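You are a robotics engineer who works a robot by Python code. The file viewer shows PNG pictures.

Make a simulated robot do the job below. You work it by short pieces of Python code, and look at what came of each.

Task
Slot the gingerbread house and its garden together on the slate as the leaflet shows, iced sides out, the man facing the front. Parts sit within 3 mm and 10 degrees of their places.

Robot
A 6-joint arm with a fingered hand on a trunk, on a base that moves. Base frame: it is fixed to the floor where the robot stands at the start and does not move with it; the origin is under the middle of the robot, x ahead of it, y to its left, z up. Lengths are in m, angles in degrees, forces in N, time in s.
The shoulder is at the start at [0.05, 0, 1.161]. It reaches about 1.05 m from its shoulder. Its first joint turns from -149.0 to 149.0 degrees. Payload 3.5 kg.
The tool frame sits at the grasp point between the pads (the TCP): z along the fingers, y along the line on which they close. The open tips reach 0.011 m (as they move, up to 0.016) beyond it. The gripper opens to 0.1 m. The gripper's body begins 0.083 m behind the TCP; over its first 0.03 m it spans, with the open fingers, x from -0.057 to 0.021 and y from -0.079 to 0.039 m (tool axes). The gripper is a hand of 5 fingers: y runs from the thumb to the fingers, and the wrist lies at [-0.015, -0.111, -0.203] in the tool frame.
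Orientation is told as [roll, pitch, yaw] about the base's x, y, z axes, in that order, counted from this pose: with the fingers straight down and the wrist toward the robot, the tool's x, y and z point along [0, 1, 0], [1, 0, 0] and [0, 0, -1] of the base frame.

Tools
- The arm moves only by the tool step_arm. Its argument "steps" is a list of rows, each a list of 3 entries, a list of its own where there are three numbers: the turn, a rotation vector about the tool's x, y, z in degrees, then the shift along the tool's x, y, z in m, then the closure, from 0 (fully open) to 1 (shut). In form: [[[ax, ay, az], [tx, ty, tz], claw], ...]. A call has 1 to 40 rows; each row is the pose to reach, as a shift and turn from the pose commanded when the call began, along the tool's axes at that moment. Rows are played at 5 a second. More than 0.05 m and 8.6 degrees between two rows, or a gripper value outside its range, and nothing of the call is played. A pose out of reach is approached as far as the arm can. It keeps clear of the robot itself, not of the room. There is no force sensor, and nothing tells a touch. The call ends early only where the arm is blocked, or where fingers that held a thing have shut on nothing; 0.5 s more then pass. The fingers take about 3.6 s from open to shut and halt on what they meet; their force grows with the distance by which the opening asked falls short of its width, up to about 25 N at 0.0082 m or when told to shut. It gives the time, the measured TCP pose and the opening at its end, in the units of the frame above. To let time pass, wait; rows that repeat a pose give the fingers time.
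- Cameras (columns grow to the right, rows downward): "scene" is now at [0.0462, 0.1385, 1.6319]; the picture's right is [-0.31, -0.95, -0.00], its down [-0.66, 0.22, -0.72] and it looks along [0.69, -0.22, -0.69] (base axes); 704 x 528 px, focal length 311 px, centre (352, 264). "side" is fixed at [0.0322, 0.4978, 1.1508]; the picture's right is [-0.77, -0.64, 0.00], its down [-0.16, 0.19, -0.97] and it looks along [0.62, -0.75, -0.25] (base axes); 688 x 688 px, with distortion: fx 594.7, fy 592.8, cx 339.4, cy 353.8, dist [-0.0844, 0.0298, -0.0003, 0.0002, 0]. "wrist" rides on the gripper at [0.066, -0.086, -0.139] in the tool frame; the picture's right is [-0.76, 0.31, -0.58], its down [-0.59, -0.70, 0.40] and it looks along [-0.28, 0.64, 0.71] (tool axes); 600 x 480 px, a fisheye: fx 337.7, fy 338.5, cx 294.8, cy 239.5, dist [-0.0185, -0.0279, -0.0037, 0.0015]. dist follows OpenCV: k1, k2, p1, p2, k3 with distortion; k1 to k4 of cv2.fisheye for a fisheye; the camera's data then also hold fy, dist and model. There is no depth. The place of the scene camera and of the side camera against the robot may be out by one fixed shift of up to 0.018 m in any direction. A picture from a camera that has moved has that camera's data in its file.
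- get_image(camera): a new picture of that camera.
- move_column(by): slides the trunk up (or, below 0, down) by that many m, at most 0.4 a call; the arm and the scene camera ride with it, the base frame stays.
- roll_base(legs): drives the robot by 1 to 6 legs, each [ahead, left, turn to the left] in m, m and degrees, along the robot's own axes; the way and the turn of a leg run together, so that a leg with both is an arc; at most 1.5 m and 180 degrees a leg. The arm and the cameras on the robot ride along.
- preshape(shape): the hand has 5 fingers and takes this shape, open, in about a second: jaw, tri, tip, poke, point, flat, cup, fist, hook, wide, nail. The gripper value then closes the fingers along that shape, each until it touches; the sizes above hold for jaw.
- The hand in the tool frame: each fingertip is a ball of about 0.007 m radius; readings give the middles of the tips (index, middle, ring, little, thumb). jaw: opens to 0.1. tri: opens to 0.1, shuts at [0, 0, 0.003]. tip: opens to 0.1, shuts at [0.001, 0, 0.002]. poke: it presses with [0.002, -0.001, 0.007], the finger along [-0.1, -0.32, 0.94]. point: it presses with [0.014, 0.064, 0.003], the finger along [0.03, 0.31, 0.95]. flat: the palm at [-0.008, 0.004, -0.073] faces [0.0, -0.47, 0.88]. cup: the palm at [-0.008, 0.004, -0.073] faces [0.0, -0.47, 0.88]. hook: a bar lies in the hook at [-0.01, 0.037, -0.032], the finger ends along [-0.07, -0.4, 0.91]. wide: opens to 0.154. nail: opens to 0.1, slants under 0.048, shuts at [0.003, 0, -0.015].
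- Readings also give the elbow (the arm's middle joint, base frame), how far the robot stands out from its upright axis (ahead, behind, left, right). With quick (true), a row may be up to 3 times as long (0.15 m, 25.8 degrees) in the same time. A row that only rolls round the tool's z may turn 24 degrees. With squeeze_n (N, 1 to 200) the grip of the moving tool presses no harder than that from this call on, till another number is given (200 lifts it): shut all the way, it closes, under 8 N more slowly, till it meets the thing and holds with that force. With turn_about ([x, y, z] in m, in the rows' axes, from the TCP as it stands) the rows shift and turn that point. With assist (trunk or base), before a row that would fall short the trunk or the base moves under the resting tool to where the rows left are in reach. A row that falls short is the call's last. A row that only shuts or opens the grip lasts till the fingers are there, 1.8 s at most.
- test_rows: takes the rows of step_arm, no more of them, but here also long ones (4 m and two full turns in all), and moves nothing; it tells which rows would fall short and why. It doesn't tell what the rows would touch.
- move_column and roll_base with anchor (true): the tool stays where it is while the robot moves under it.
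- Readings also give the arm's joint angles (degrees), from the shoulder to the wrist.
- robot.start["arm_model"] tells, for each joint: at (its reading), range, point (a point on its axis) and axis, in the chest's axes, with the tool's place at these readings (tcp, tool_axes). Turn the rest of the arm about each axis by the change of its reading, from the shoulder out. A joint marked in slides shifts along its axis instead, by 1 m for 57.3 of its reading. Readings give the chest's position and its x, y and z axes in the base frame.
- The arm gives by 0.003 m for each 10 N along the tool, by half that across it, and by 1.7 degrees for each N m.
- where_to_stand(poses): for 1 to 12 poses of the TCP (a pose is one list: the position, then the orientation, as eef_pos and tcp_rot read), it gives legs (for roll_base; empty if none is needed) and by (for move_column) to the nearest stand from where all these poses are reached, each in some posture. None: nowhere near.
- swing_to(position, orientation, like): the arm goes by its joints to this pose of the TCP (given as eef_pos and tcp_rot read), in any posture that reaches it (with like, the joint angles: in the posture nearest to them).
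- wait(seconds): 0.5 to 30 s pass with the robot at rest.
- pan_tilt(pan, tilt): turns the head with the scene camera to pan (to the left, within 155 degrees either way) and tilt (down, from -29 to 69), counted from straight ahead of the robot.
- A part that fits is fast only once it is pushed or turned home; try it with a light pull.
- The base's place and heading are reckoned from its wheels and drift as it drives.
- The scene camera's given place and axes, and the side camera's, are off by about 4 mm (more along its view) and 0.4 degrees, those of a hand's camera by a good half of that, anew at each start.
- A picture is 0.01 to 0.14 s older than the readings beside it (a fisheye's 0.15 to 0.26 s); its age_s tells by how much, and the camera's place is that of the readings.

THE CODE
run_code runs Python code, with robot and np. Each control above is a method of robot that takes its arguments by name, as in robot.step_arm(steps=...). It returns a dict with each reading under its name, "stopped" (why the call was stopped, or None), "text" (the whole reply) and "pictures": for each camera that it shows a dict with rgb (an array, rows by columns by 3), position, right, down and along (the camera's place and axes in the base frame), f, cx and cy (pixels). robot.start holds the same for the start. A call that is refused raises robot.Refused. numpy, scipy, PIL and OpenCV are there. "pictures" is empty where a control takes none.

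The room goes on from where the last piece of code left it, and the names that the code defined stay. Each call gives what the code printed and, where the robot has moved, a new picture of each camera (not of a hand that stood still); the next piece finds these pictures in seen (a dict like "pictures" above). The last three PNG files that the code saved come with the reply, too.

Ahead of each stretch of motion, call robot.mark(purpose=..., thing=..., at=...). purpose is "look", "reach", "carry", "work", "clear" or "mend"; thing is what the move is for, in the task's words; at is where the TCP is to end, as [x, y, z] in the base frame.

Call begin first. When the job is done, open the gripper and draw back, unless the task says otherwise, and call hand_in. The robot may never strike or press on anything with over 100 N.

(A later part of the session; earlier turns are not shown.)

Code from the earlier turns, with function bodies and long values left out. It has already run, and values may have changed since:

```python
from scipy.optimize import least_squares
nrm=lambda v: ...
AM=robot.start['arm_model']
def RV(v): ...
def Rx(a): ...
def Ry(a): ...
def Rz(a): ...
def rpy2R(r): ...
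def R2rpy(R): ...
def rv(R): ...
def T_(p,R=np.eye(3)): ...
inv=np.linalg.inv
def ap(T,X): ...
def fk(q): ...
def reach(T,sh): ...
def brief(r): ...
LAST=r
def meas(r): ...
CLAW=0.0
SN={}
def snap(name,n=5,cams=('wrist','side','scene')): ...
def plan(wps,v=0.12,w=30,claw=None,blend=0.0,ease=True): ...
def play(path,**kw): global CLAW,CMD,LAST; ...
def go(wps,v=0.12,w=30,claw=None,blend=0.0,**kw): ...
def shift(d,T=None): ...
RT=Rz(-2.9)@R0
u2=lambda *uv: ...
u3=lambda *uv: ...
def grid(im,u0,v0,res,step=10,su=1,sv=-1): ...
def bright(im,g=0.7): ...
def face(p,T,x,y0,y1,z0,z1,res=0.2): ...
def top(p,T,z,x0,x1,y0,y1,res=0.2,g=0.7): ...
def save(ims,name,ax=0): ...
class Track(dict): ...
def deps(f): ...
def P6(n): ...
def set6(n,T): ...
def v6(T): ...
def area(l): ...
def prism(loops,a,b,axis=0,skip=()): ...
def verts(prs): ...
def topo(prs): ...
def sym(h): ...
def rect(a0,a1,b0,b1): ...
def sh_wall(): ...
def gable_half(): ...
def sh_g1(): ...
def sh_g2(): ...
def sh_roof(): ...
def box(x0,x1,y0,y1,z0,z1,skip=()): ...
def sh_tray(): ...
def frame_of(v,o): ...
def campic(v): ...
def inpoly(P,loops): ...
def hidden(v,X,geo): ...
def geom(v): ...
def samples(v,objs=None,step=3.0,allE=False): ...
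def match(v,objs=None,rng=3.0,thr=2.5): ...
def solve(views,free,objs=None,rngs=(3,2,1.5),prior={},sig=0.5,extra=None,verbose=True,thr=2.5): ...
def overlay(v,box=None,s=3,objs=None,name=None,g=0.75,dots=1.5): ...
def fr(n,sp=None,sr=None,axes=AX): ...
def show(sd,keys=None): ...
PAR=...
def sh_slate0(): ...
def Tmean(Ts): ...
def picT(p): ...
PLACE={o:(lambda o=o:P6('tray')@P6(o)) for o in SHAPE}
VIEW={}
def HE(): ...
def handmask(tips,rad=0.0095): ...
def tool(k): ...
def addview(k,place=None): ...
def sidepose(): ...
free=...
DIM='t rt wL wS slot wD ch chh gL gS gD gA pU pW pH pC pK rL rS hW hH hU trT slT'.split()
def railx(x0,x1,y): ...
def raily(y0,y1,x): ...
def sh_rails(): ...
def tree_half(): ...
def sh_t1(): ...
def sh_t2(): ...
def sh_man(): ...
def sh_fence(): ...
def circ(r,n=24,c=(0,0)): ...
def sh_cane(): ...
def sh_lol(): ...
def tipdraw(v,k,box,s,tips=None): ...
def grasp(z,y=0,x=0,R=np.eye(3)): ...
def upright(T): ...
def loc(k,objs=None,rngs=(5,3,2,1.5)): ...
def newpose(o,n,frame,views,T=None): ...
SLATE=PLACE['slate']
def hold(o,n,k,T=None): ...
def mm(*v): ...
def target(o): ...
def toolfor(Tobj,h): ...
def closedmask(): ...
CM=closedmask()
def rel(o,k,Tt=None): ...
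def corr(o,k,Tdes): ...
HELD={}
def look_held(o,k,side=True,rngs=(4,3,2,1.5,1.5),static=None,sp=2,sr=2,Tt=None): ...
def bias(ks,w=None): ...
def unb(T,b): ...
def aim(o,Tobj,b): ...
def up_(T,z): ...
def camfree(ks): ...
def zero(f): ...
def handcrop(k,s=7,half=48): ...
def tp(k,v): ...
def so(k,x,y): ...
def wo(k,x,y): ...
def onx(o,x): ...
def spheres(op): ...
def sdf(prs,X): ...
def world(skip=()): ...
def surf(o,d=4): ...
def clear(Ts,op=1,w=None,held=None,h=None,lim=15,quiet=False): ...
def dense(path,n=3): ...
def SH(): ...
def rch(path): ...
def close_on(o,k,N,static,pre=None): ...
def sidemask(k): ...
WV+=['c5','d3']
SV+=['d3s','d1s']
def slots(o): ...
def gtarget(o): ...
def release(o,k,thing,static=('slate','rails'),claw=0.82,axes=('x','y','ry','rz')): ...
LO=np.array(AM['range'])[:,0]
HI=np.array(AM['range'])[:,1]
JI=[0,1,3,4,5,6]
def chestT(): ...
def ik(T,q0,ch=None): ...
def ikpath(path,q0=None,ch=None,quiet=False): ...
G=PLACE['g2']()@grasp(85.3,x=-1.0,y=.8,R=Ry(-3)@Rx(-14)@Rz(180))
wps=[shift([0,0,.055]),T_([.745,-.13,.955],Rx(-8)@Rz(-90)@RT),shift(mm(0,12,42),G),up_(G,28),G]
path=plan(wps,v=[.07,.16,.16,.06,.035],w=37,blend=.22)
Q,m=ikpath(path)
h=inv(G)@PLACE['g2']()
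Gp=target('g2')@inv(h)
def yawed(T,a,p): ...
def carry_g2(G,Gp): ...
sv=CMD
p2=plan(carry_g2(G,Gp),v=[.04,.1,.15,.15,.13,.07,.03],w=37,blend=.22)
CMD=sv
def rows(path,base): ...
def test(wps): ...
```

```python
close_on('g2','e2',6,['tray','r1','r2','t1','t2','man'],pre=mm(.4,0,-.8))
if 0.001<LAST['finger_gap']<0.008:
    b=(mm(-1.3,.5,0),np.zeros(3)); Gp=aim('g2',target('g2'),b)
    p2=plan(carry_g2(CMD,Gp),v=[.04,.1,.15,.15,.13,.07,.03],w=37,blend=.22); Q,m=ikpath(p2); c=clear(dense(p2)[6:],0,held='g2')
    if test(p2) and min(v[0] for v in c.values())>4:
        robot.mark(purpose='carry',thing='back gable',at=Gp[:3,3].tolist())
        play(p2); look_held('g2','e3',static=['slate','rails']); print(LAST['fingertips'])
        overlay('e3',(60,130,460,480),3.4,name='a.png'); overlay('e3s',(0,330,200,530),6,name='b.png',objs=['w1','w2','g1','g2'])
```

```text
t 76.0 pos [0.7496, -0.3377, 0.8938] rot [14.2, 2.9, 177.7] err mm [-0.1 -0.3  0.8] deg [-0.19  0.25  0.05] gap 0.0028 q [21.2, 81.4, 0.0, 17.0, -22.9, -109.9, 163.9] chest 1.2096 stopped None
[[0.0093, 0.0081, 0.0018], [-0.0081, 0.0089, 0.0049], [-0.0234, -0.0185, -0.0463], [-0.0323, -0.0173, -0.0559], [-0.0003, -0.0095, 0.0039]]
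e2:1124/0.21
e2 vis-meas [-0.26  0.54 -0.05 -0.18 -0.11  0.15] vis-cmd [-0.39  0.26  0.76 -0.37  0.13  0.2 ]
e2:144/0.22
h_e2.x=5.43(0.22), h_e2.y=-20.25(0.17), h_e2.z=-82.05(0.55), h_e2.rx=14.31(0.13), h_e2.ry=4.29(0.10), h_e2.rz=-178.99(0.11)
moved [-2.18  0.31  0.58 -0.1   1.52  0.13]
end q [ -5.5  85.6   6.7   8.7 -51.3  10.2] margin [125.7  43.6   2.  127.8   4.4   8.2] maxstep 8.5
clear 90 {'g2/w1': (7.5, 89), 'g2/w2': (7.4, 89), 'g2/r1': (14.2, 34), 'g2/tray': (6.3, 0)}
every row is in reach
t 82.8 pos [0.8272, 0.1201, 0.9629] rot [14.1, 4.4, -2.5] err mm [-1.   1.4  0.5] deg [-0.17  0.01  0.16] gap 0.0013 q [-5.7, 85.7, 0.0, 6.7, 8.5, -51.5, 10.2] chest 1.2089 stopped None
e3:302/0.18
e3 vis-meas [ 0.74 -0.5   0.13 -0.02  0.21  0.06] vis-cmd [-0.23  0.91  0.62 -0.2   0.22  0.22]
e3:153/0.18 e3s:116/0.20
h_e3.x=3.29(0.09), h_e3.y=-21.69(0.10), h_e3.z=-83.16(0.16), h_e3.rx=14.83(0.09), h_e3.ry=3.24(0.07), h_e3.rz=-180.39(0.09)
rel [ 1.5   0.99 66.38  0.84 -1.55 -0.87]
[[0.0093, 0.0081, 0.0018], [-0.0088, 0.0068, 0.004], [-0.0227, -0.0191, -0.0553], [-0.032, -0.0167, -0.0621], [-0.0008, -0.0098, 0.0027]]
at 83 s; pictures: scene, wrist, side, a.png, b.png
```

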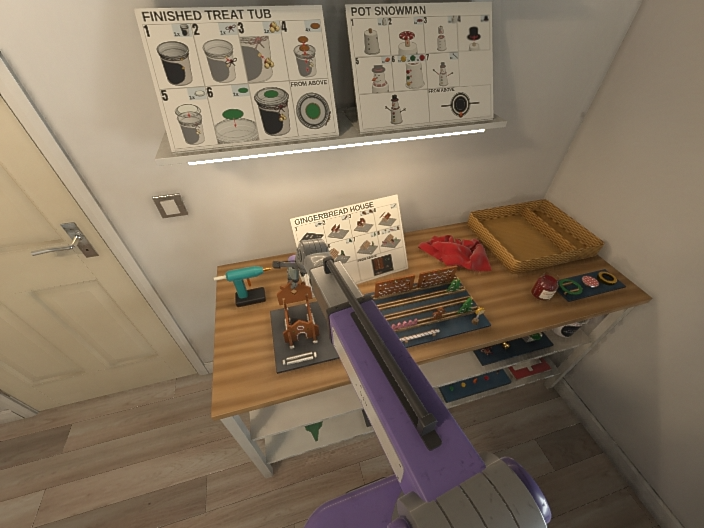

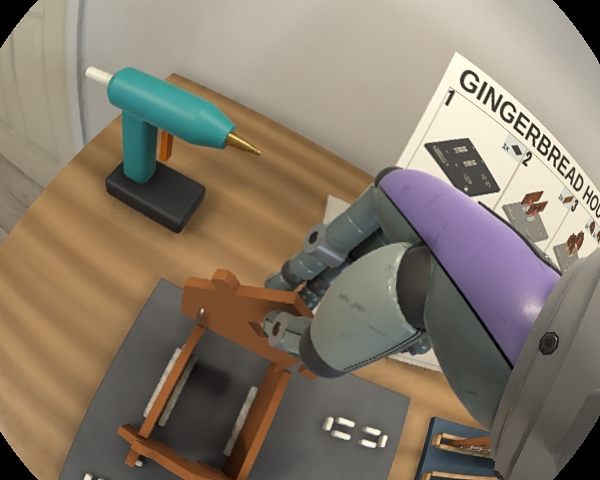

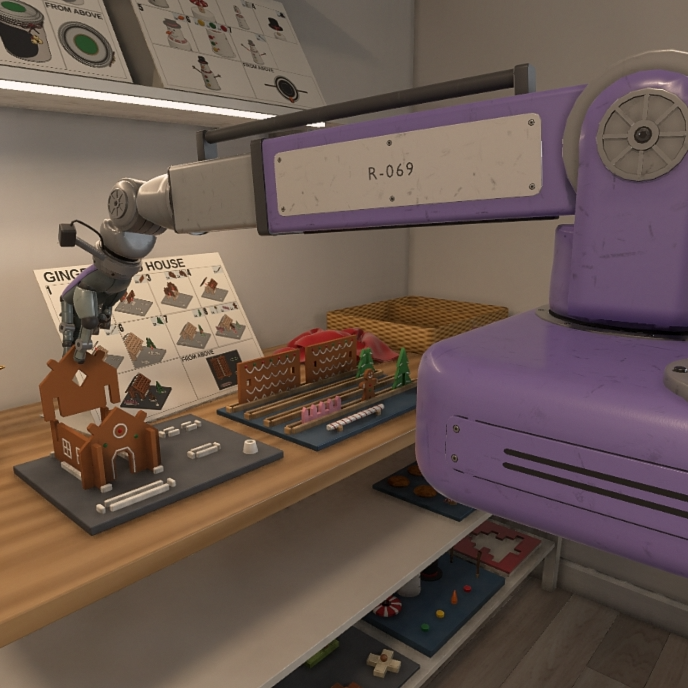

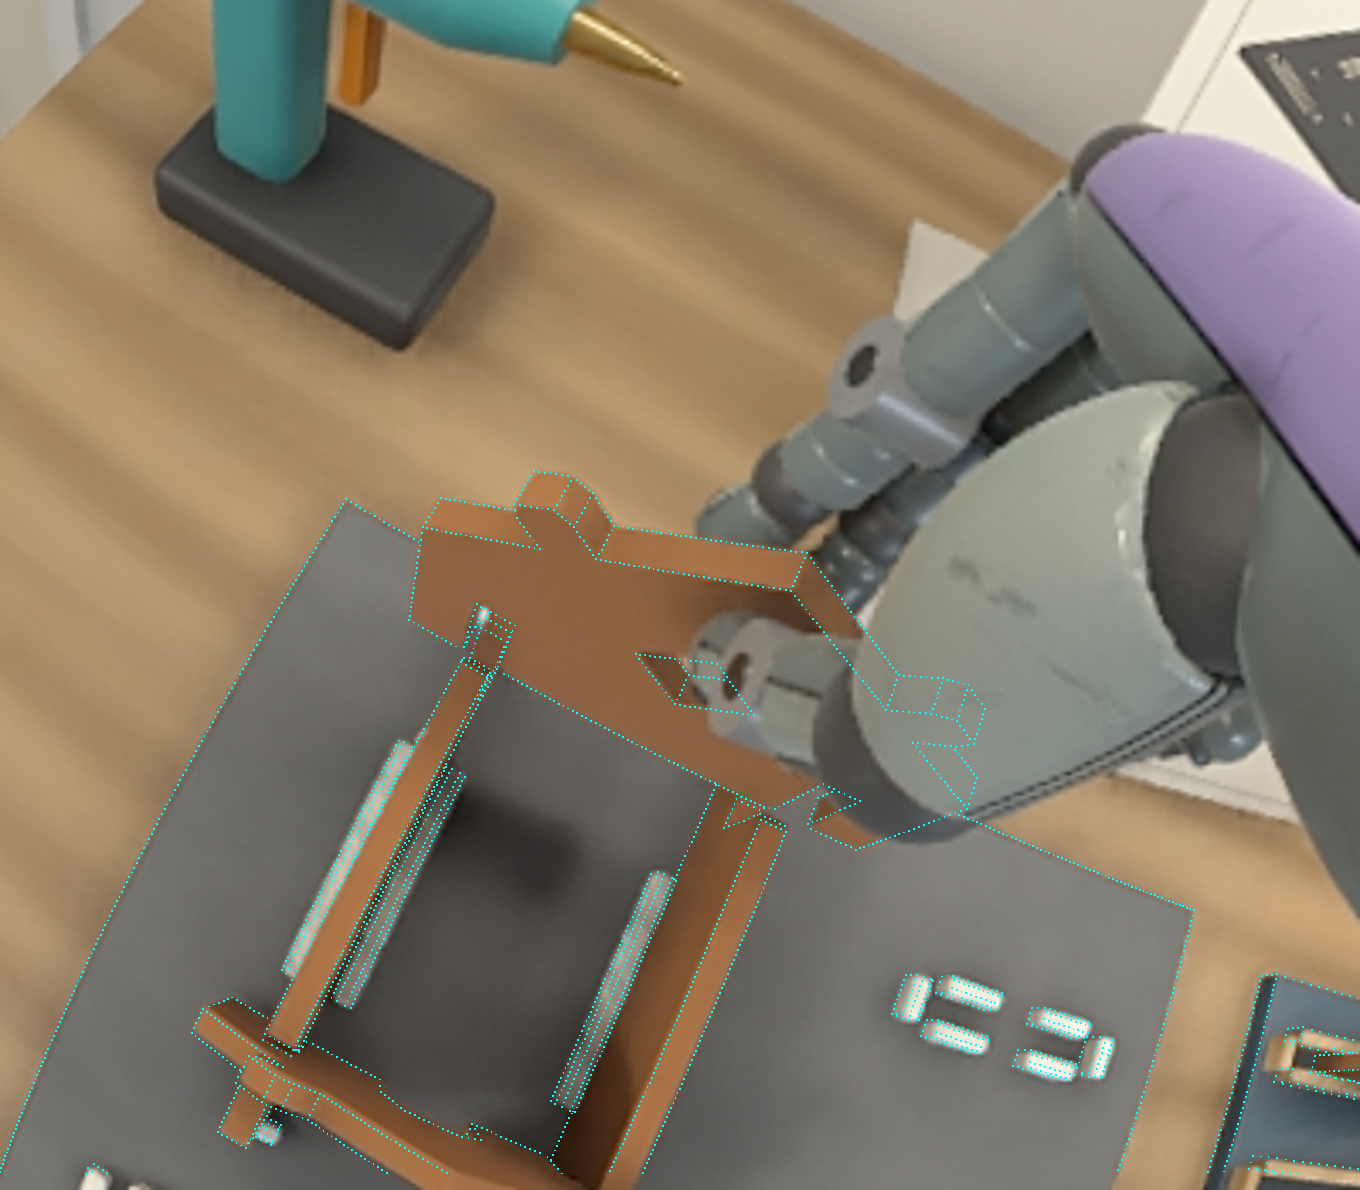

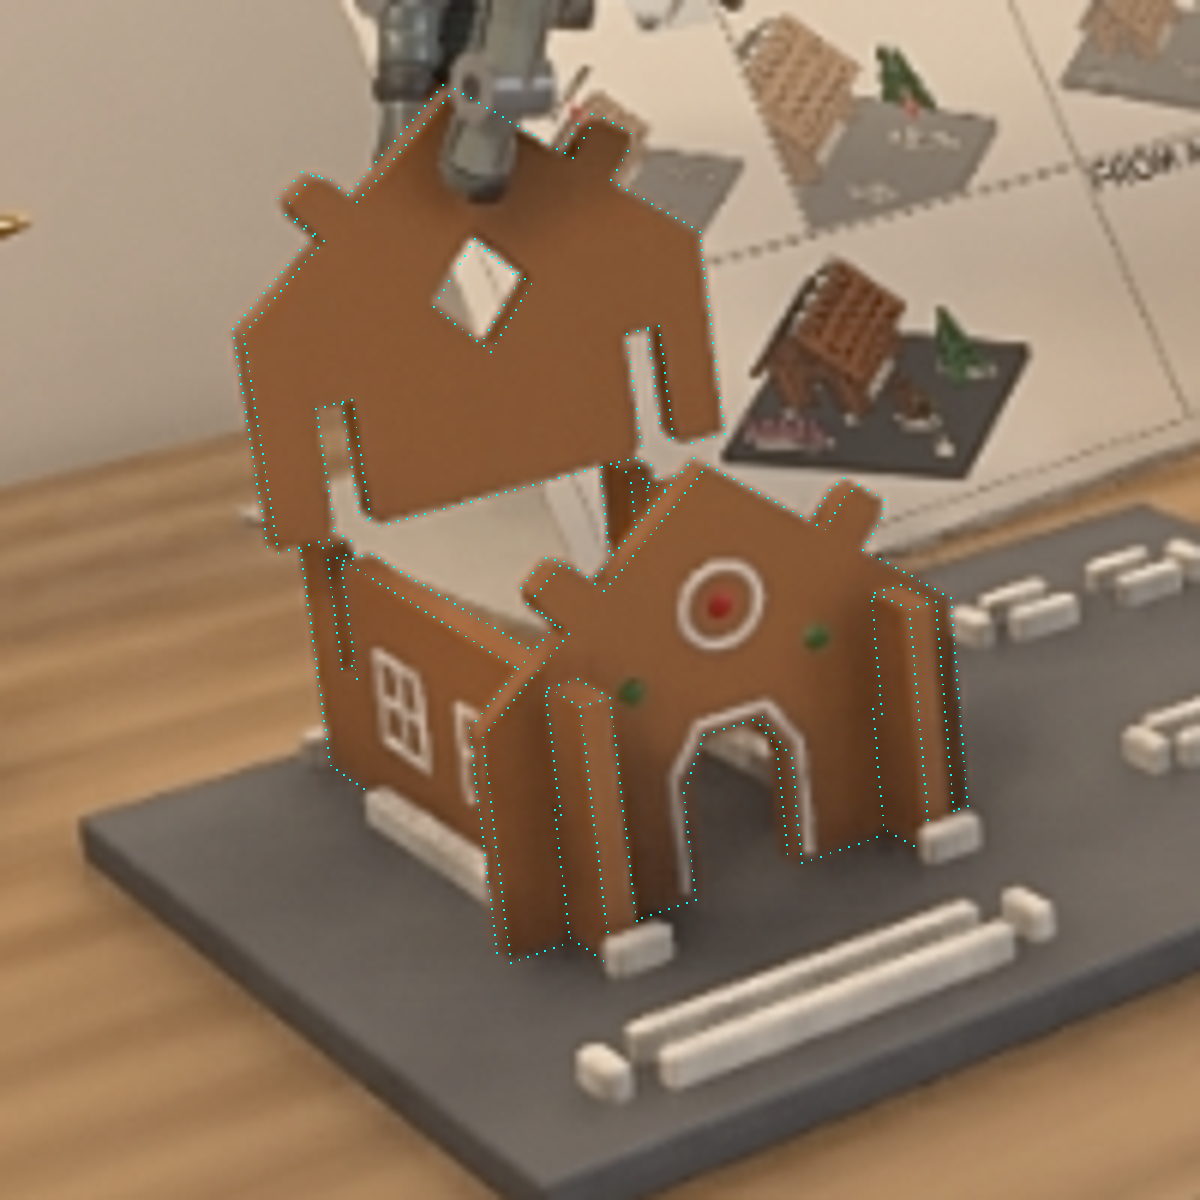

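```python
for o in ('w1','w2'): newpose(o,'q_'+o,SLATE,['d9','d9s','e1','e1s','e3','e3s'])
WV+=['d9','e1','e3']; SV+=['e1s','e3s']; VIEW['e1s']['only']=['w1','w2','g1']; VIEW['e3s']['only']=['w1','w2','g1','g2','r1','r2','t1']
free.update(camfree(WV)); free.update(fr('h_e3',2,2))
for n in('q_w1','q_w2','p_g1'): free.update(fr(n,1,.5,['x','y','ry','rz']))
sd=solve(WV+SV,free,rngs=(2,1.5,1.5),prior=zero(free)); show(sd,[k for k in sd if k.split('.')[0] in('he','slate','h_e3','q_w1','q_w2','p_g1','r1','r2')]+DIM+['gH','wH','rH'])
print(slots('g2')); Tt=gtarget('g2'); print(rel('g2','e3',Tt))
b=bias(['e3']); print(b); b[0][2]=.001; b[0][1]*=.7
go([aim('g2',up_(Tt,62.5),b),aim('g2',up_(Tt,54),b)],v=[.005,.015],w=2.5)
look_held('g2','e4',static=['slate','rails','g1'],Tt=Tt)
```

```text
a0:816/0.14 a1:1199/0.15 a2:1489/0.16 a3:1517/0.16 a4:1453/0.14 a5:1437/0.14 a6:1482/0.15 b1:1518/0.19 b5:1405/0.21 c1:1225/0.18 c3:915/0.14 c5:818/0.15 d3:1242/0.19 d9:1058/0.17 e1:1296/0.17 e3:874/0.18 s0:1246/0.18 a6s:114/0.23 b1s:74/0.65 c3s:173/0.18 d3s:265/0.18 d1s:191/0.13 e1s:235/0.14 e3s:542/0.19
he.rx=-0.12(0.03), he.ry=-0.12(0.02), he.rz=-0.11(0.05), slate.x=739.62(0.29), slate.y=69.21(0.28), slate.z=810.61(0.76), slate.rz=-2.73(0.04), r1.x=219.83(0.16), r1.y=-104.55(0.08), r1.ry=-0.30(0.05), r1.rz=0.02(0.03), r2.x=219.80(0.16), r2.y=-274.34(0.20), r2.ry=-0.25(0.05), r2.rz=0.00(0.03), he.x=0.26(0.27), he.y=-0.03(0.27), he.z=0.50(0.74), h_e3.x=3.22(0.28), h_e3.y=-21.69(0.28), h_e3.z=-83.18(0.76), h_e3.rx=14.85(0.09), h_e3.ry=3.26(0.08), h_e3.rz=-180.40(0.10), q_w1.x=30.40(0.10), q_w1.y=92.93(0.10), q_w1.ry=0.13(0.08), q_w1.rz=-90.86(0.03), q_w2.x=29.66(0.11), q_w2.y=16.88(0.12), q_w2.ry=0.08(0.12), q_w2.rz=89.28(0.06), p_g1.x=-23.89(0.13), p_g1.y=55.56(0.08), p_g1.ry=-0.26(0.08), p_g1.rz=-0.89(0.10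), t=6.64(0.02), rt=6.74(0.03), wL=149.57(0.11), wS=53.93(0.04), slot=8.44(0.03), wD=30.05(0.10), ch=1.79(0.04), chh=2.58(0.19), gL=111.53(0.09), gS=38.08(0.03), gD=31.50(0.11), gA=39.93(0.04), pU=39.76(0.05), pW=11.39(0.08), pH=12.05(0.04), pC=1.80(0.07), pK=4.28(0.27), rL=149.31(0.12), rS=53.87(0.08), hW=9.50(0.15), hH=14.41(0.22), hU=39.16(0.12), trT=8.24(0.07), slT=11.26(0.07), gH=99.27(0.09), wH=60.09(0.06), rH=84.52(0.08)
[[ -0.565  -37.2307  59.9998]
 [ -0.566  -37.2979  29.9999]
 [  0.1679  38.4697  59.9999]
 [  0.1684  38.5094  30.    ]]
[ 2.13  0.27 66.54  0.9  -1.33 -0.33]
(array([-0.0008,  0.0012,  0.0007]), array([-0.2604,  0.0091,  0.2274]))
t 85.1 pos [0.8257, 0.1196, 0.9498] rot [15.1, 3.0, -2.5] err mm [-2.5  1.6  0.2] deg [-0.05 -0.05 -0.22] gap 0.0011 q [-5.3, 84.1, 0.0, 6.4, 10.0, -48.4, 9.1] chest 1.2089 stopped None
e4:381/0.16
e4 vis-meas [ 1.08 -0.62  0.27  0.06 -0.07  0.04] vis-cmd [-1.46  1.    0.46  0.   -0.12 -0.18]
e4:153/0.18 e4s:111/0.23
h_e4.x=2.92(0.09), h_e4.y=-21.59(0.10), h_e4.z=-82.54(0.17), h_e4.rx=14.95(0.09), h_e4.ry=3.34(0.07), h_e4.rz=179.40(0.09)
rel [ 0.73 -0.46 54.12 -0.16  0.14 -0.63]
at 85 s; pictures: scene, wrist, side
```

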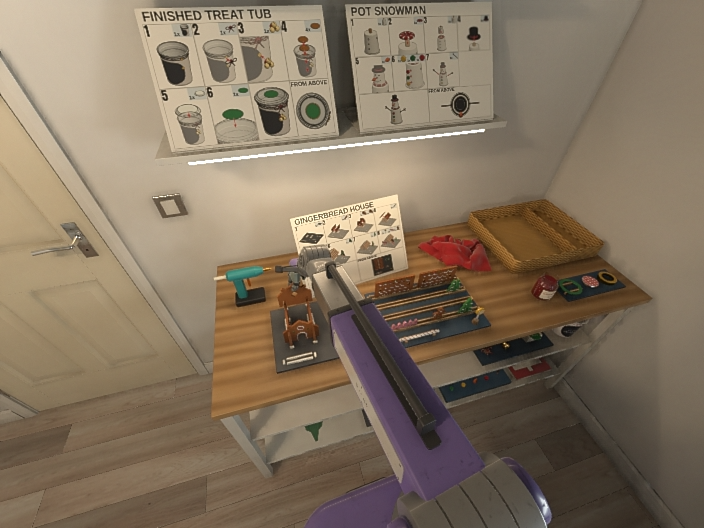

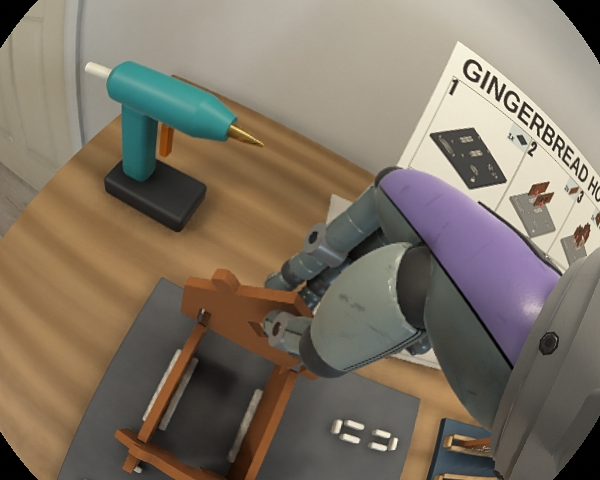

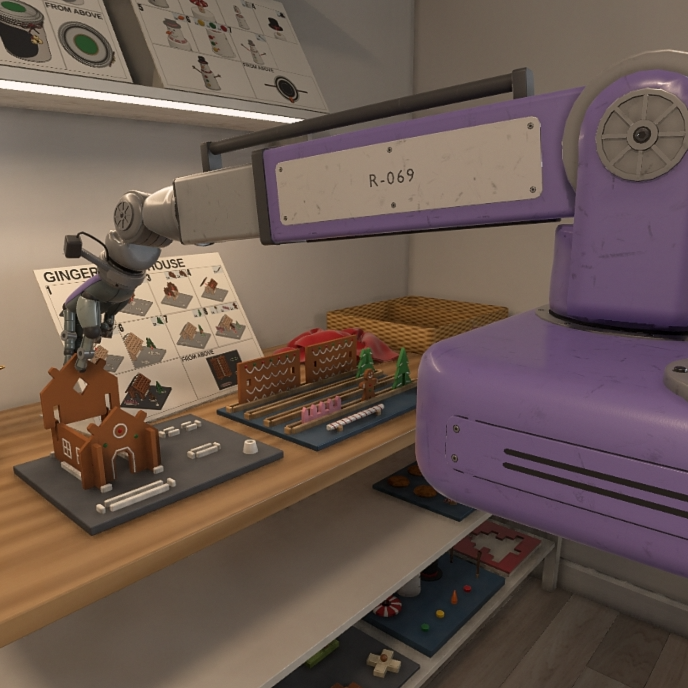

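```python
ST=['slate','rails','g1']
b=bias(['e3','e4'],[1,2]); b[0][2]=.001; b[0][1]=.0004
go([aim('g2',up_(Tt,33),b)],v=.022)
look_held('g2','e5',static=ST,Tt=Tt)
e=rel('g2','e5',Tt)
if abs(e[0])<1.2 and abs(e[1])<1.4:
    b=bias(['e4','e5'],[1,2]); b[0][2]=.001
    go([aim('g2',up_(Tt,21),b)],v=.012)
    look_held('g2','e6',static=ST,Tt=Tt); e=rel('g2','e6',Tt)
    if e[2]<23.5 and abs(e[3])<2:
        b=bias(['e4','e5','e6']); b[0][2]=.001
        go([aim('g2',up_(Tt,-.3),b)],v=.02)
        look_held('g2','e7',static=ST,Tt=Tt)
        if abs(rel('g2','e7',Tt)[2])<1.8:
            release('g2','e8','back gable',static=ST)
            overlay('e8',(60,180,420,480),3.8,name='a.png')
```

```text
t 86.6 pos [0.8282, 0.1199, 0.9287] rot [15.2, 3.0, -1.9] err mm [-0.8  1.6  0.7] deg [ 0.11 -0.15 -0.12] gap 0.0011 q [-5.3, 82.0, 0.0, 6.7, 10.7, -46.5, 7.9] chest 1.2089 stopped None
e5:403/0.18
e5 vis-meas [ 0.88 -0.56  1.03 -0.07  0.1  -0.02] vis-cmd [ 0.13  1.01  1.78  0.04 -0.05 -0.14]
e5:145/0.24 e5s:78/0.18
h_e5.x=3.88(0.11), h_e5.y=-22.62(0.11), h_e5.z=-85.05(0.19), h_e5.rx=15.17(0.11), h_e5.ry=3.18(0.08), h_e5.rz=179.09(0.11)
rel [-2.13 -0.56 31.03  0.12 -0.26 -0.35]
at 87 s; pictures: scene, wrist, side
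```

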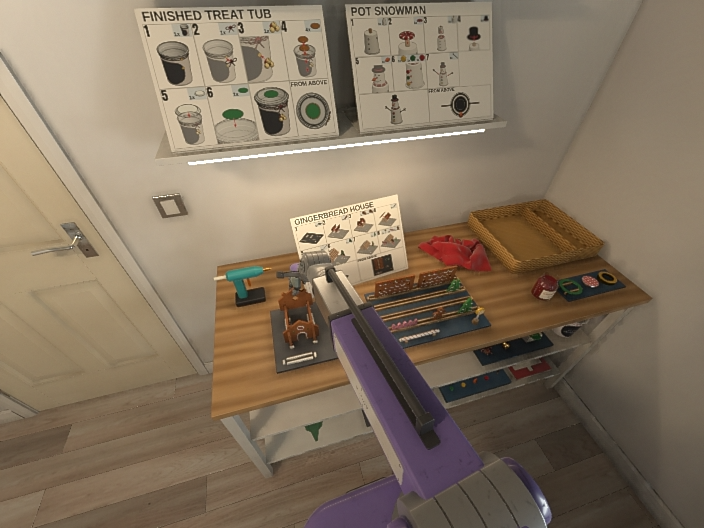

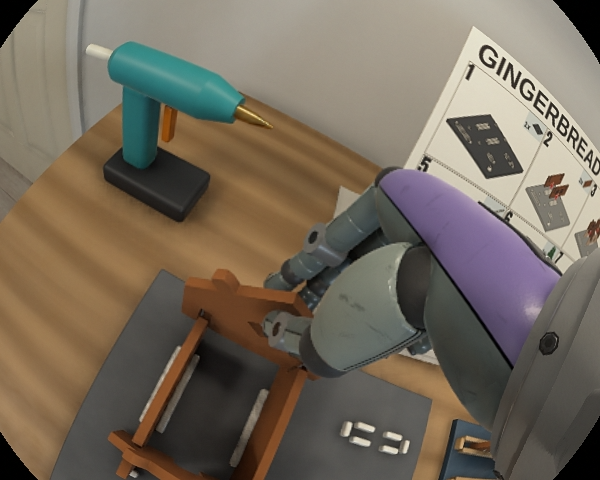

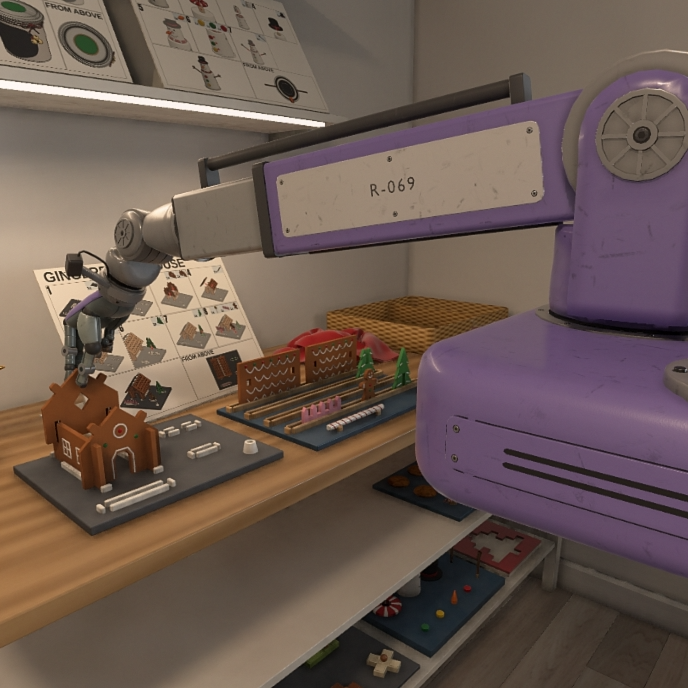

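```python
def refit(o,k,prev,static,side=True,sp=.5,sr=.6,Tt=None,rngs=(3,2,1.5,1.5)):
    n='h_'+k; set6(n,P6(prev)); f={**camfree([k]),**fr(n,sp,sr)}
    sd=solve([k]+([k+'s'] if side else []),f,objs=list(static)+[o],rngs=rngs,prior=zero(f)); show(sd,list(fr(n,1,1)))
    print('bias',bias([k])[0]*1000,bias([k])[1].round(2))
    if Tt is not None: print('rel',rel(o,k,Tt))
ST=['slate','rails','g1','w1','w2']
for k,pv in(('e4','h_e3'),('e5','h_e4')):
    refit('g2',k,pv,ST,side=False,Tt=Tt); refit('g2',k,pv,ST,Tt=Tt)
overlay('e5',(150,240,350,420),6.5,name='a.png'); overlay('e5s',(20,350,180,500),8,name='b.png',objs=['w1','w2','g1','g2'])
```

```text
e4:798/0.17
h_e4.x=3.00(0.14), h_e4.y=-21.78(0.12), h_e4.z=-82.81(0.32), h_e4.rx=14.99(0.10), h_e4.ry=3.30(0.08), h_e4.rz=179.36(0.09)
bias [-1.433   1.1438  0.3371] [-0.04 -0.1  -0.17]
rel [ 0.66 -0.44 53.68 -0.07  0.07 -0.64]
e4:798/0.17 e4s:112/0.17
h_e4.x=2.95(0.09), h_e4.y=-21.67(0.10), h_e4.z=-82.63(0.17), h_e4.rx=14.98(0.08), h_e4.ry=3.33(0.07), h_e4.rz=179.38(0.09)
bias [-1.3991  1.1732  0.3716] [-0.05 -0.08 -0.17]
rel [ 0.69 -0.51 53.92 -0.07  0.09 -0.62]
e5:818/0.18
h_e5.x=2.96(0.14), h_e5.y=-22.13(0.13), h_e5.z=-82.54(0.34), h_e5.rx=15.25(0.10), h_e5.ry=3.49(0.08), h_e5.rz=179.14(0.10)
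bias [0.0028 1.0954 1.5775] [ 0.01 -0.13 -0.15]
rel [-1.34 -0.4  33.43  0.22  0.13 -0.39]
e5:818/0.18 e5s:76/0.31
h_e5.x=3.46(0.11), h_e5.y=-22.28(0.12), h_e5.z=-83.95(0.22), h_e5.rx=15.11(0.10), h_e5.ry=3.31(0.08), h_e5.rz=179.15(0.10)
bias [-0.0028  1.1004  1.4914] [ 0.01 -0.13 -0.15]
rel [-1.76 -0.63 31.92  0.08 -0.04 -0.33]
at 87 s; pictures: a.png, b.png
```

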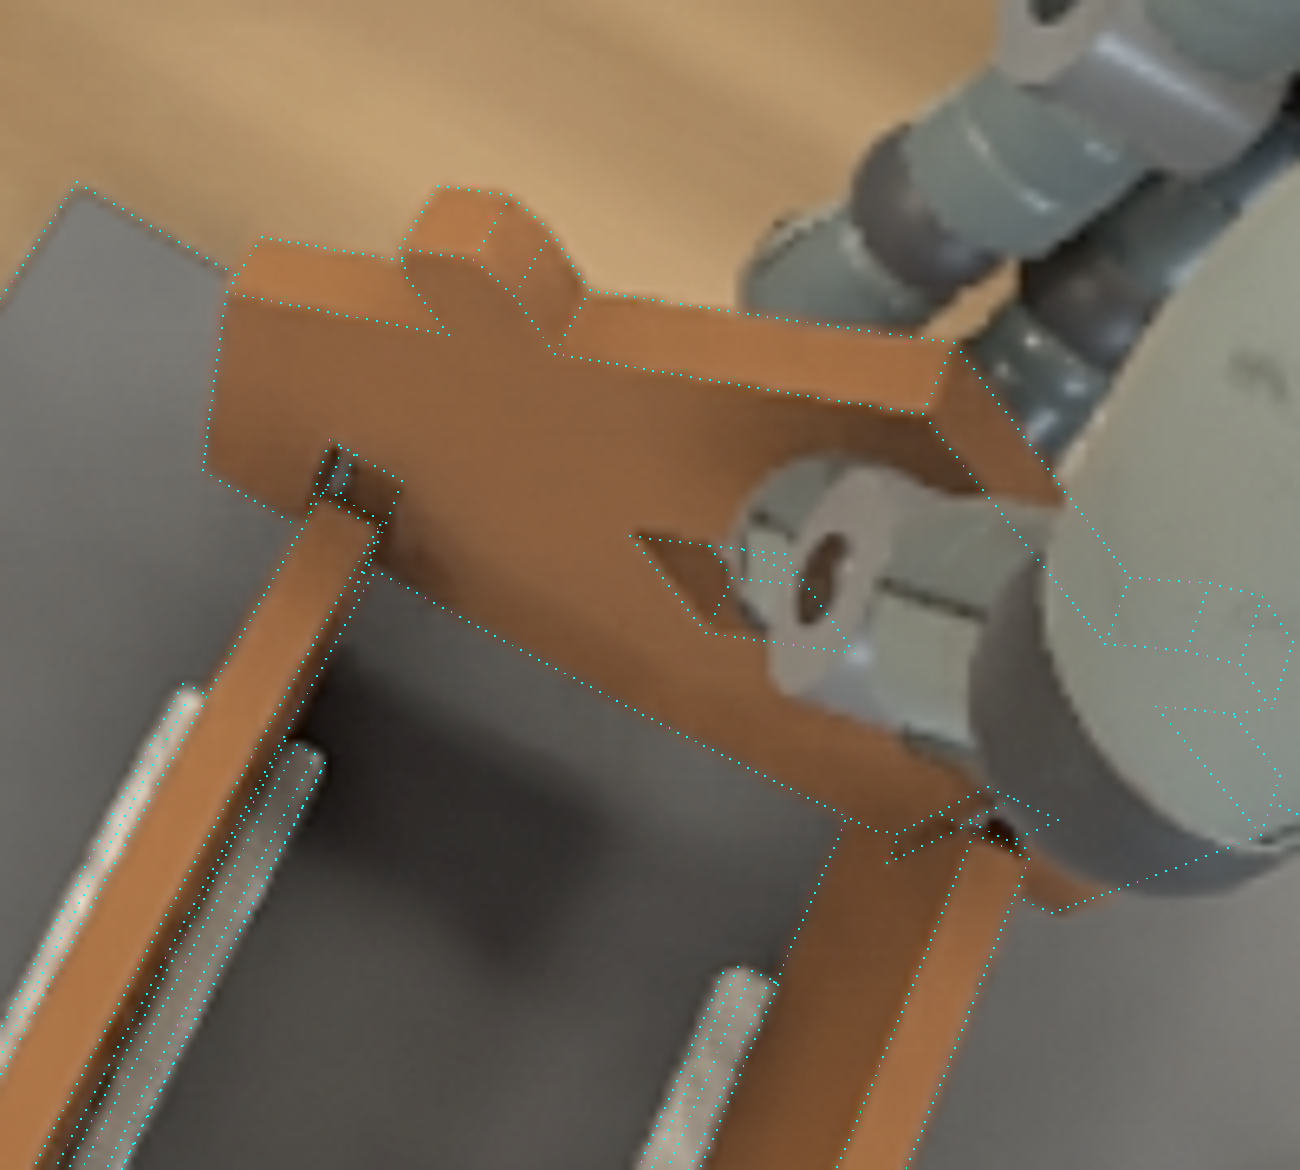

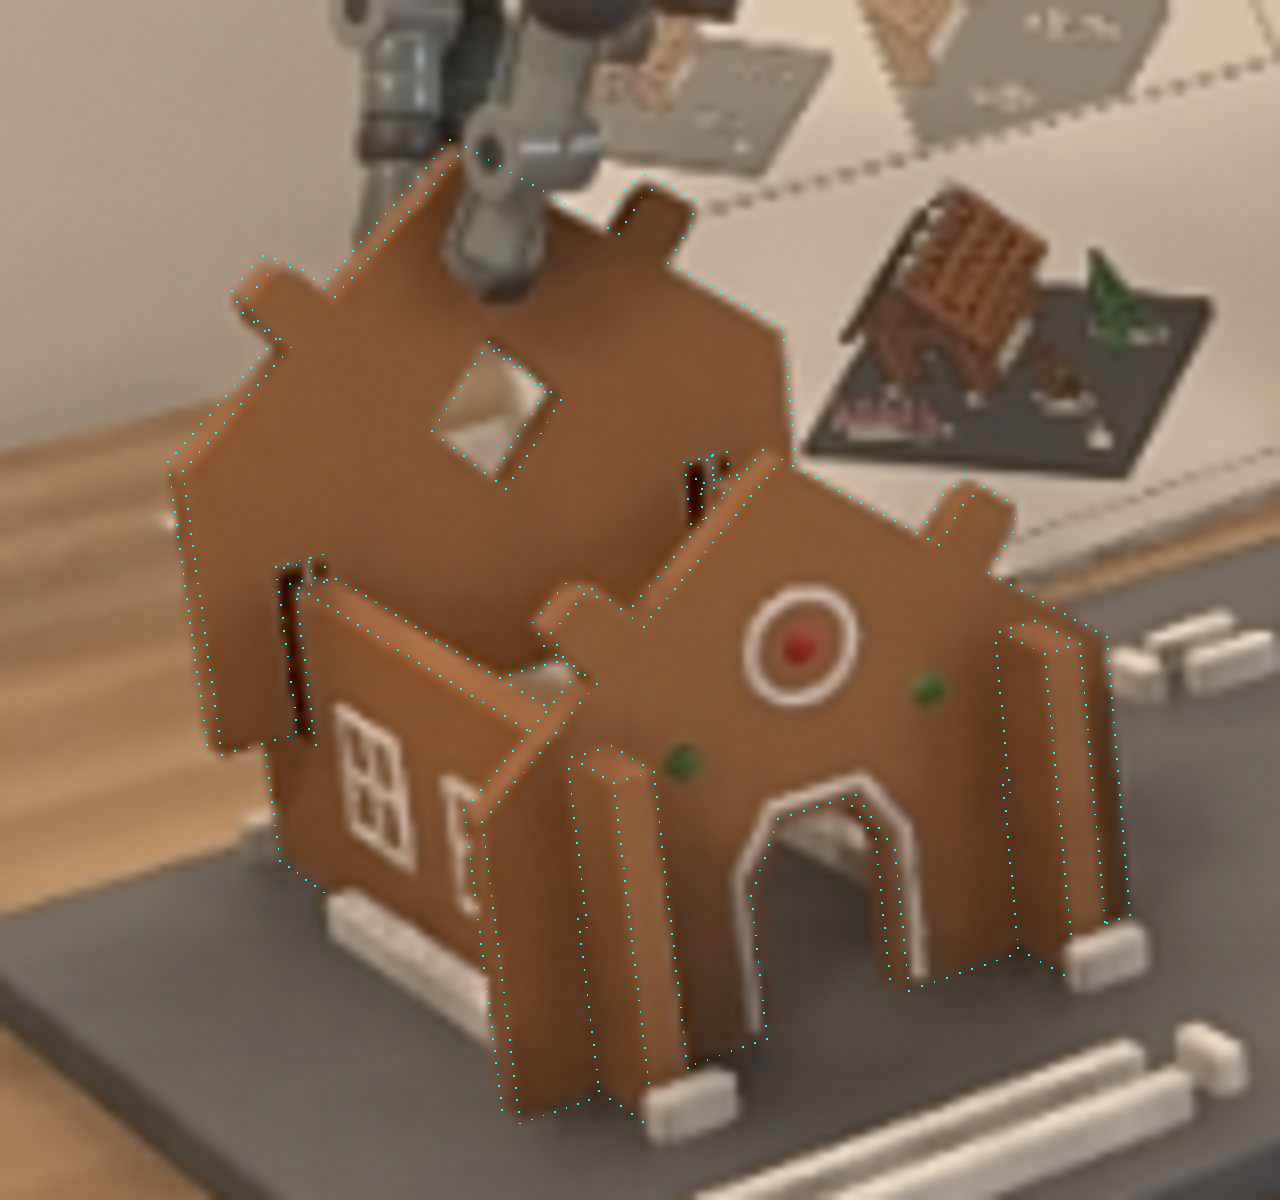

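```python
def look_held(o,k,side=False,rngs=(4,3,2,1.5,1.5),static=None,sp=1,sr=1.5,Tt=None):
    snap(k); addview(k); VIEW[k]['mask']=CM; n='h_'+k; set6(n,P6(HELD[o])); hold(o,n,k); HELD[o]=n; VIEW[k+'s']['only']=[o]; VIEW[k+'s']['mask']=sidemask(k)
    loc(k,objs=static or ['slate','rails','tray'])
    sd=solve([k]+([k+'s'] if side else []),fr(n,sp,sr),objs=[o],rngs=rngs); show(sd)
    try: print('rel',rel(o,k,Tt))
    except KeyError: pass
refit('g2','e5','h_e4',ST,side=False,Tt=Tt)
go([shift(mm(-1.2,-.2,-2)),shift(mm(-1.2,-.2,-12))],v=[.006,.012])
look_held('g2','e6',static=ST,Tt=Tt); e=rel('g2','e6',Tt)
if e[2]<23.5 and abs(e[3])<2:
    b=bias(['e4','e5','e6'],[1,1,2]); b[0][2]=.001
    go([aim('g2',up_(Tt,-.3),b)],v=.02)
    look_held('g2','e7',static=ST,Tt=Tt)
    if abs(rel('g2','e7',Tt)[2])<1.8:
        release('g2','e8','back gable',static=ST)
        overlay('e8',(60,180,420,480),3.8,name='a.png')
```

```text
e5:818/0.18
h_e5.x=2.96(0.14), h_e5.y=-22.13(0.13), h_e5.z=-82.54(0.34), h_e5.rx=15.25(0.10), h_e5.ry=3.49(0.08), h_e5.rz=179.14(0.10)
bias [0.0028 1.0954 1.5775] [ 0.01 -0.13 -0.15]
rel [-1.34 -0.4  33.43  0.22  0.13 -0.39]
t 88.6 pos [0.8267, 0.1192, 0.9161] rot [15.2, 3.0, -1.9] err mm [-1.1  1.1  0.1] deg [ 0.11 -0.15 -0.12] gap 0.0011 q [-5.2, 80.9, 0.0, 6.7, 11.0, -45.4, 7.5] chest 1.2089 stopped None
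e6:683/0.19
e6 vis-meas [ 0.74 -0.43  0.94 -0.1   0.05 -0.01] vis-cmd [-0.31  0.64  1.09  0.01 -0.1  -0.13]
e6:137/0.20
h_e6.x=3.01(0.18), h_e6.y=-21.97(0.15), h_e6.z=-82.64(0.47), h_e6.rx=15.14(0.12), h_e6.ry=3.56(0.09), h_e6.rz=179.03(0.11)
rel [ 0.13  0.17 20.89  0.12  0.13 -0.5 ]
t 90.2 pos [0.8279, 0.1181, 0.8958] rot [15.0, 3.0, -1.5] err mm [-0.4  0.2  0.9] deg [-0.23 -0.28 -0.22] gap 0.0011 q [-5.1, 79.0, 0.0, 7.0, 11.9, -43.7, 6.1] chest 1.209 stopped None
e7:713/0.20
e7 vis-meas [-0.23  0.6   0.69  0.08  0.1   0.08] vis-cmd [-0.61  0.84  1.64 -0.15 -0.18 -0.14]
e7:134/0.23
h_e7.x=3.11(0.22), h_e7.y=-21.95(0.15), h_e7.z=-82.89(0.56), h_e7.rx=15.06(0.14), h_e7.ry=3.47(0.11), h_e7.rz=179.16(0.12)
rel [-0.11  0.17  0.1   0.05  0.04  0.16]
t 92.0 pos [0.8268, 0.1189, 0.8938] rot [14.9, 3.0, -1.5] err mm [-1.5  1.  -1.1] deg [-0.33 -0.28 -0.21] gap 0.0177 q [-5.2, 78.9, 0.0, 7.0, 11.8, -43.6, 6.2] chest 1.2089 stopped None
[[0.0088, 0.0162, 0.0041], [-0.0087, 0.0151, 0.0041], [-0.0235, -0.0169, -0.0411], [-0.0335, -0.0161, -0.0495], [-0.0003, -0.0169, 0.0028]]
e8:684/0.21
e8 vis-meas [0.98 0.61 0.83 0.17 0.07 0.09] vis-cmd [-0.5   1.64 -0.23 -0.16 -0.2  -0.13]
e8:120/0.21 e8s:53/0.26
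placed [-0.34  0.24  0.    0.    0.3  -0.29]
at 92 s; pictures: scene, wrist, side, a.png
```

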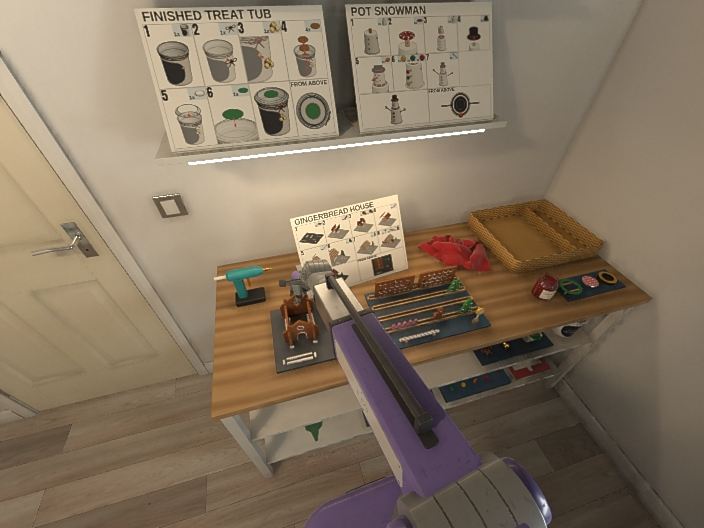

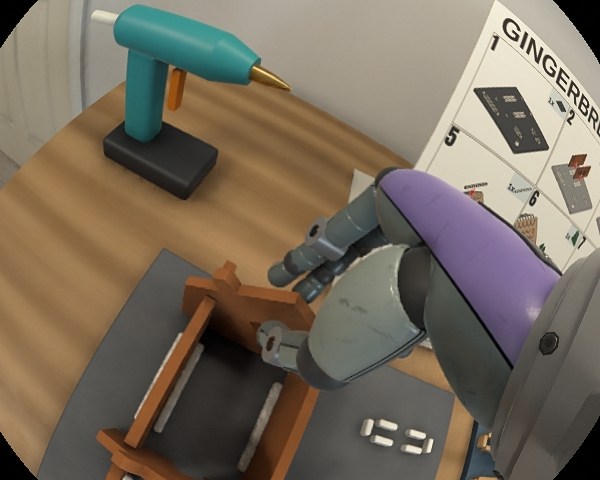

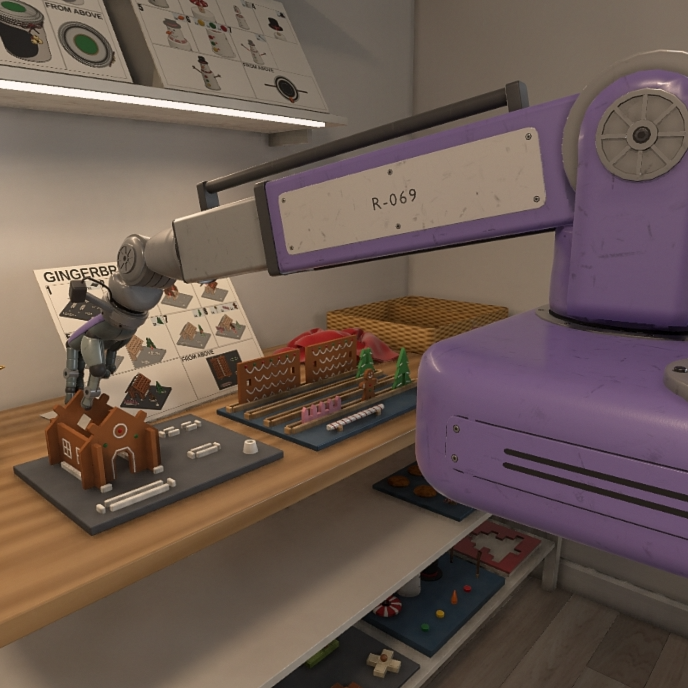

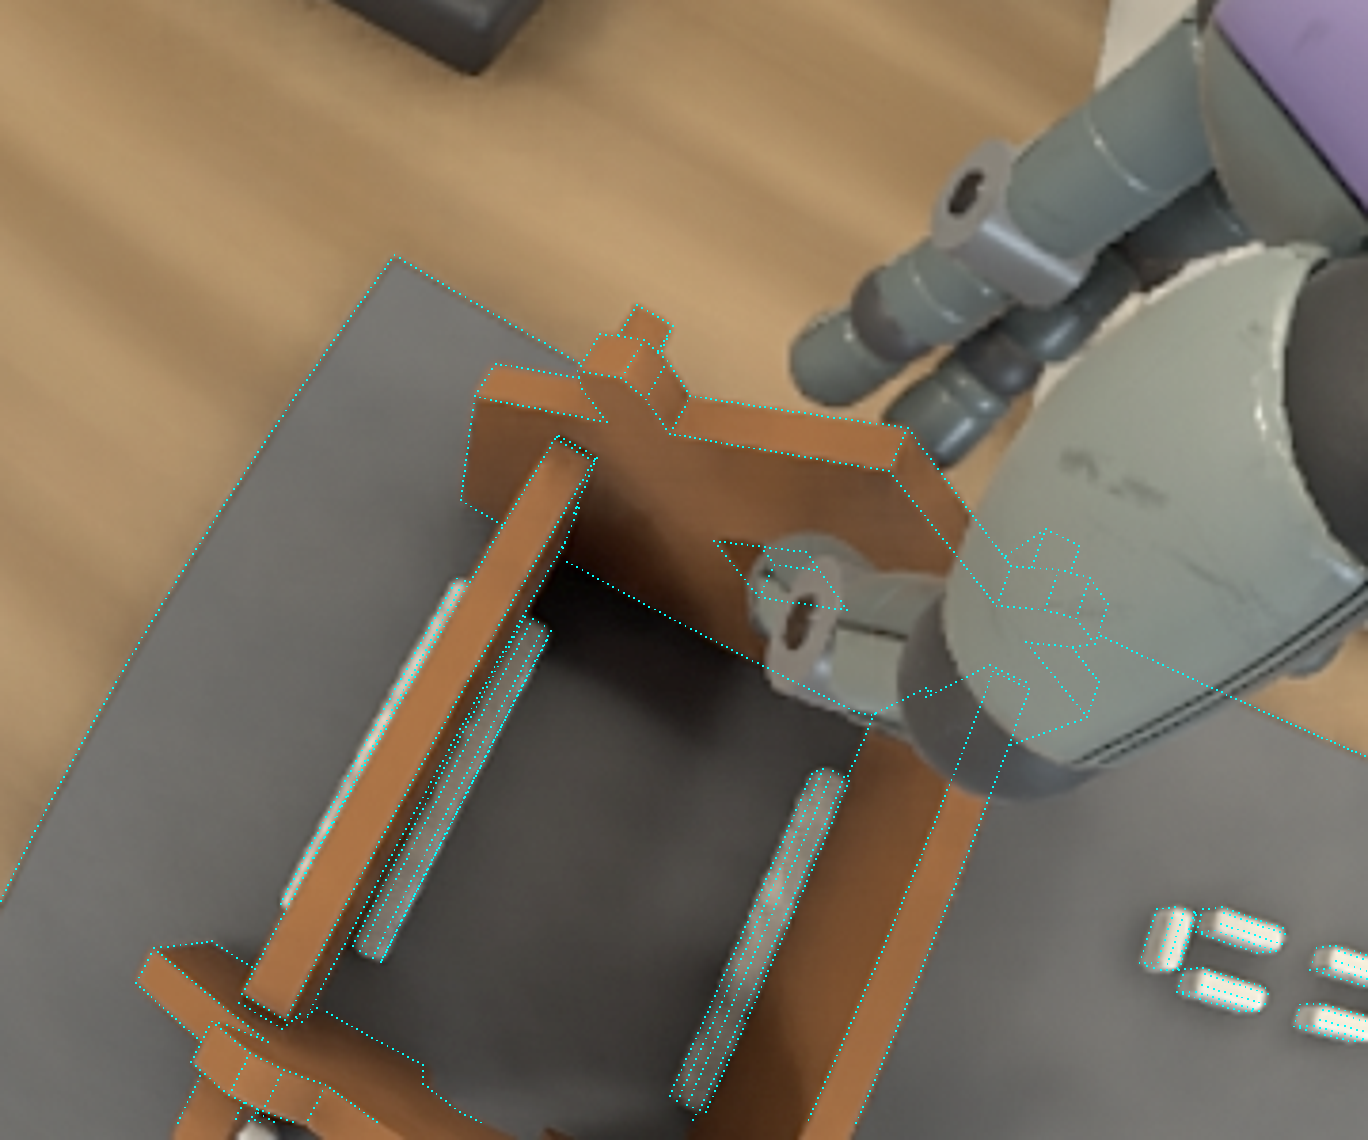

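```python
G=upright(PLACE['r1']())@grasp(PAR['rH']-8,x=1.2)
path=plan([shift(mm(-.5,-4,35)),T_(CMD[:3,3]+mm(-8,-50,62),Rx(9)@RT)],v=[.06,.1],blend=.2); clear(dense(path))
play(path)
robot.mark(purpose='reach',thing='roof panel',at=G[:3,3].tolist())
LAST=robot.preshape(shape='tip'); CLAW=0.0; brief(LAST); print((meas(LAST)[:3,3]-CMD[:3,3])*1000)
path=plan([shift(mm(0,30,55),G),up_(G,32)],v=[.11,.07],blend=.25,claw=.82); ikpath(path)
play(path); print(LAST['fingertips'])
snap('f1'); addview('f1'); loc('f1',objs=['tray','r1','r2','slate','rails'])
save([overlay('f1',(100,130,450,480),2.4),handcrop('f1')],'a.png',1)
```

```text
clear 21 {'g2': (3.9, 't3.0', 0)}
t 93.8 pos [0.8193, 0.0693, 0.9585] rot [9.0, 0.7, -2.7] err mm [-1.   1.4  1.6] deg [0.02 0.25 0.16] gap 0.0177 q [-2.6, 84.9, 0.0, 5.5, 5.3, -47.9, 6.4] chest 1.2089 stopped None
{'stopped': None, 'clock': 94.7, 'eef_pos': [0.8189, 0.0695, 0.9584], 'tcp_rot': [9.0, 0.7, -2.7], 'finger_gap': 0.0993, 'fingertips': [[0.0017, 0.0546, 0.0002], [-0.0098, -0.0097, -0.0269], [-0.0235, -0.0169, -0.0411], [-0.0332, -0.0168, -0.0495], [0.0007, -0.0566, 0.0029]], 'joint angles': [-2.7, 84.9, 0.0, 5.4, 5.2, -47.9, 6.4], 'robot x, y, heading': [0.085, -0.004, 0.3], 'chest position': [0.0865, 0.0009, 1.2089]}
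[-1.3761  1.6347  1.5478]
end q [ 24.   81.7   7.8  17.5 -48.  -29.5] margin [123.   43.7   5.3 146.5  65.9 142.5] maxstep 2.5
t 98.8 pos [0.8058, -0.236, 0.9171] rot [-0.1, -0.1, -2.4] err mm [-0.1 -0.5  0.2] deg [-0.1  -0.1  -0.11] gap 0.0178 q [23.8, 81.7, 0.0, 7.7, 17.1, -47.8, -29.0] chest 1.209 stopped None
[[0.0013, 0.016, 0.0028], [-0.0081, -0.0122, -0.0327], [-0.0235, -0.0169, -0.0411], [-0.0332, -0.0168, -0.0495], [0.0004, -0.0159, 0.0024]]
f1:449/0.10
f1 vis-meas [ 0.77  1.5  -0.67  0.05  0.02  0.06] vis-cmd [ 0.7   0.96 -0.47 -0.06 -0.07 -0.05]
f1 [222, 271, 318, 367]
at 99 s; pictures: scene, wrist, side, a.png
```

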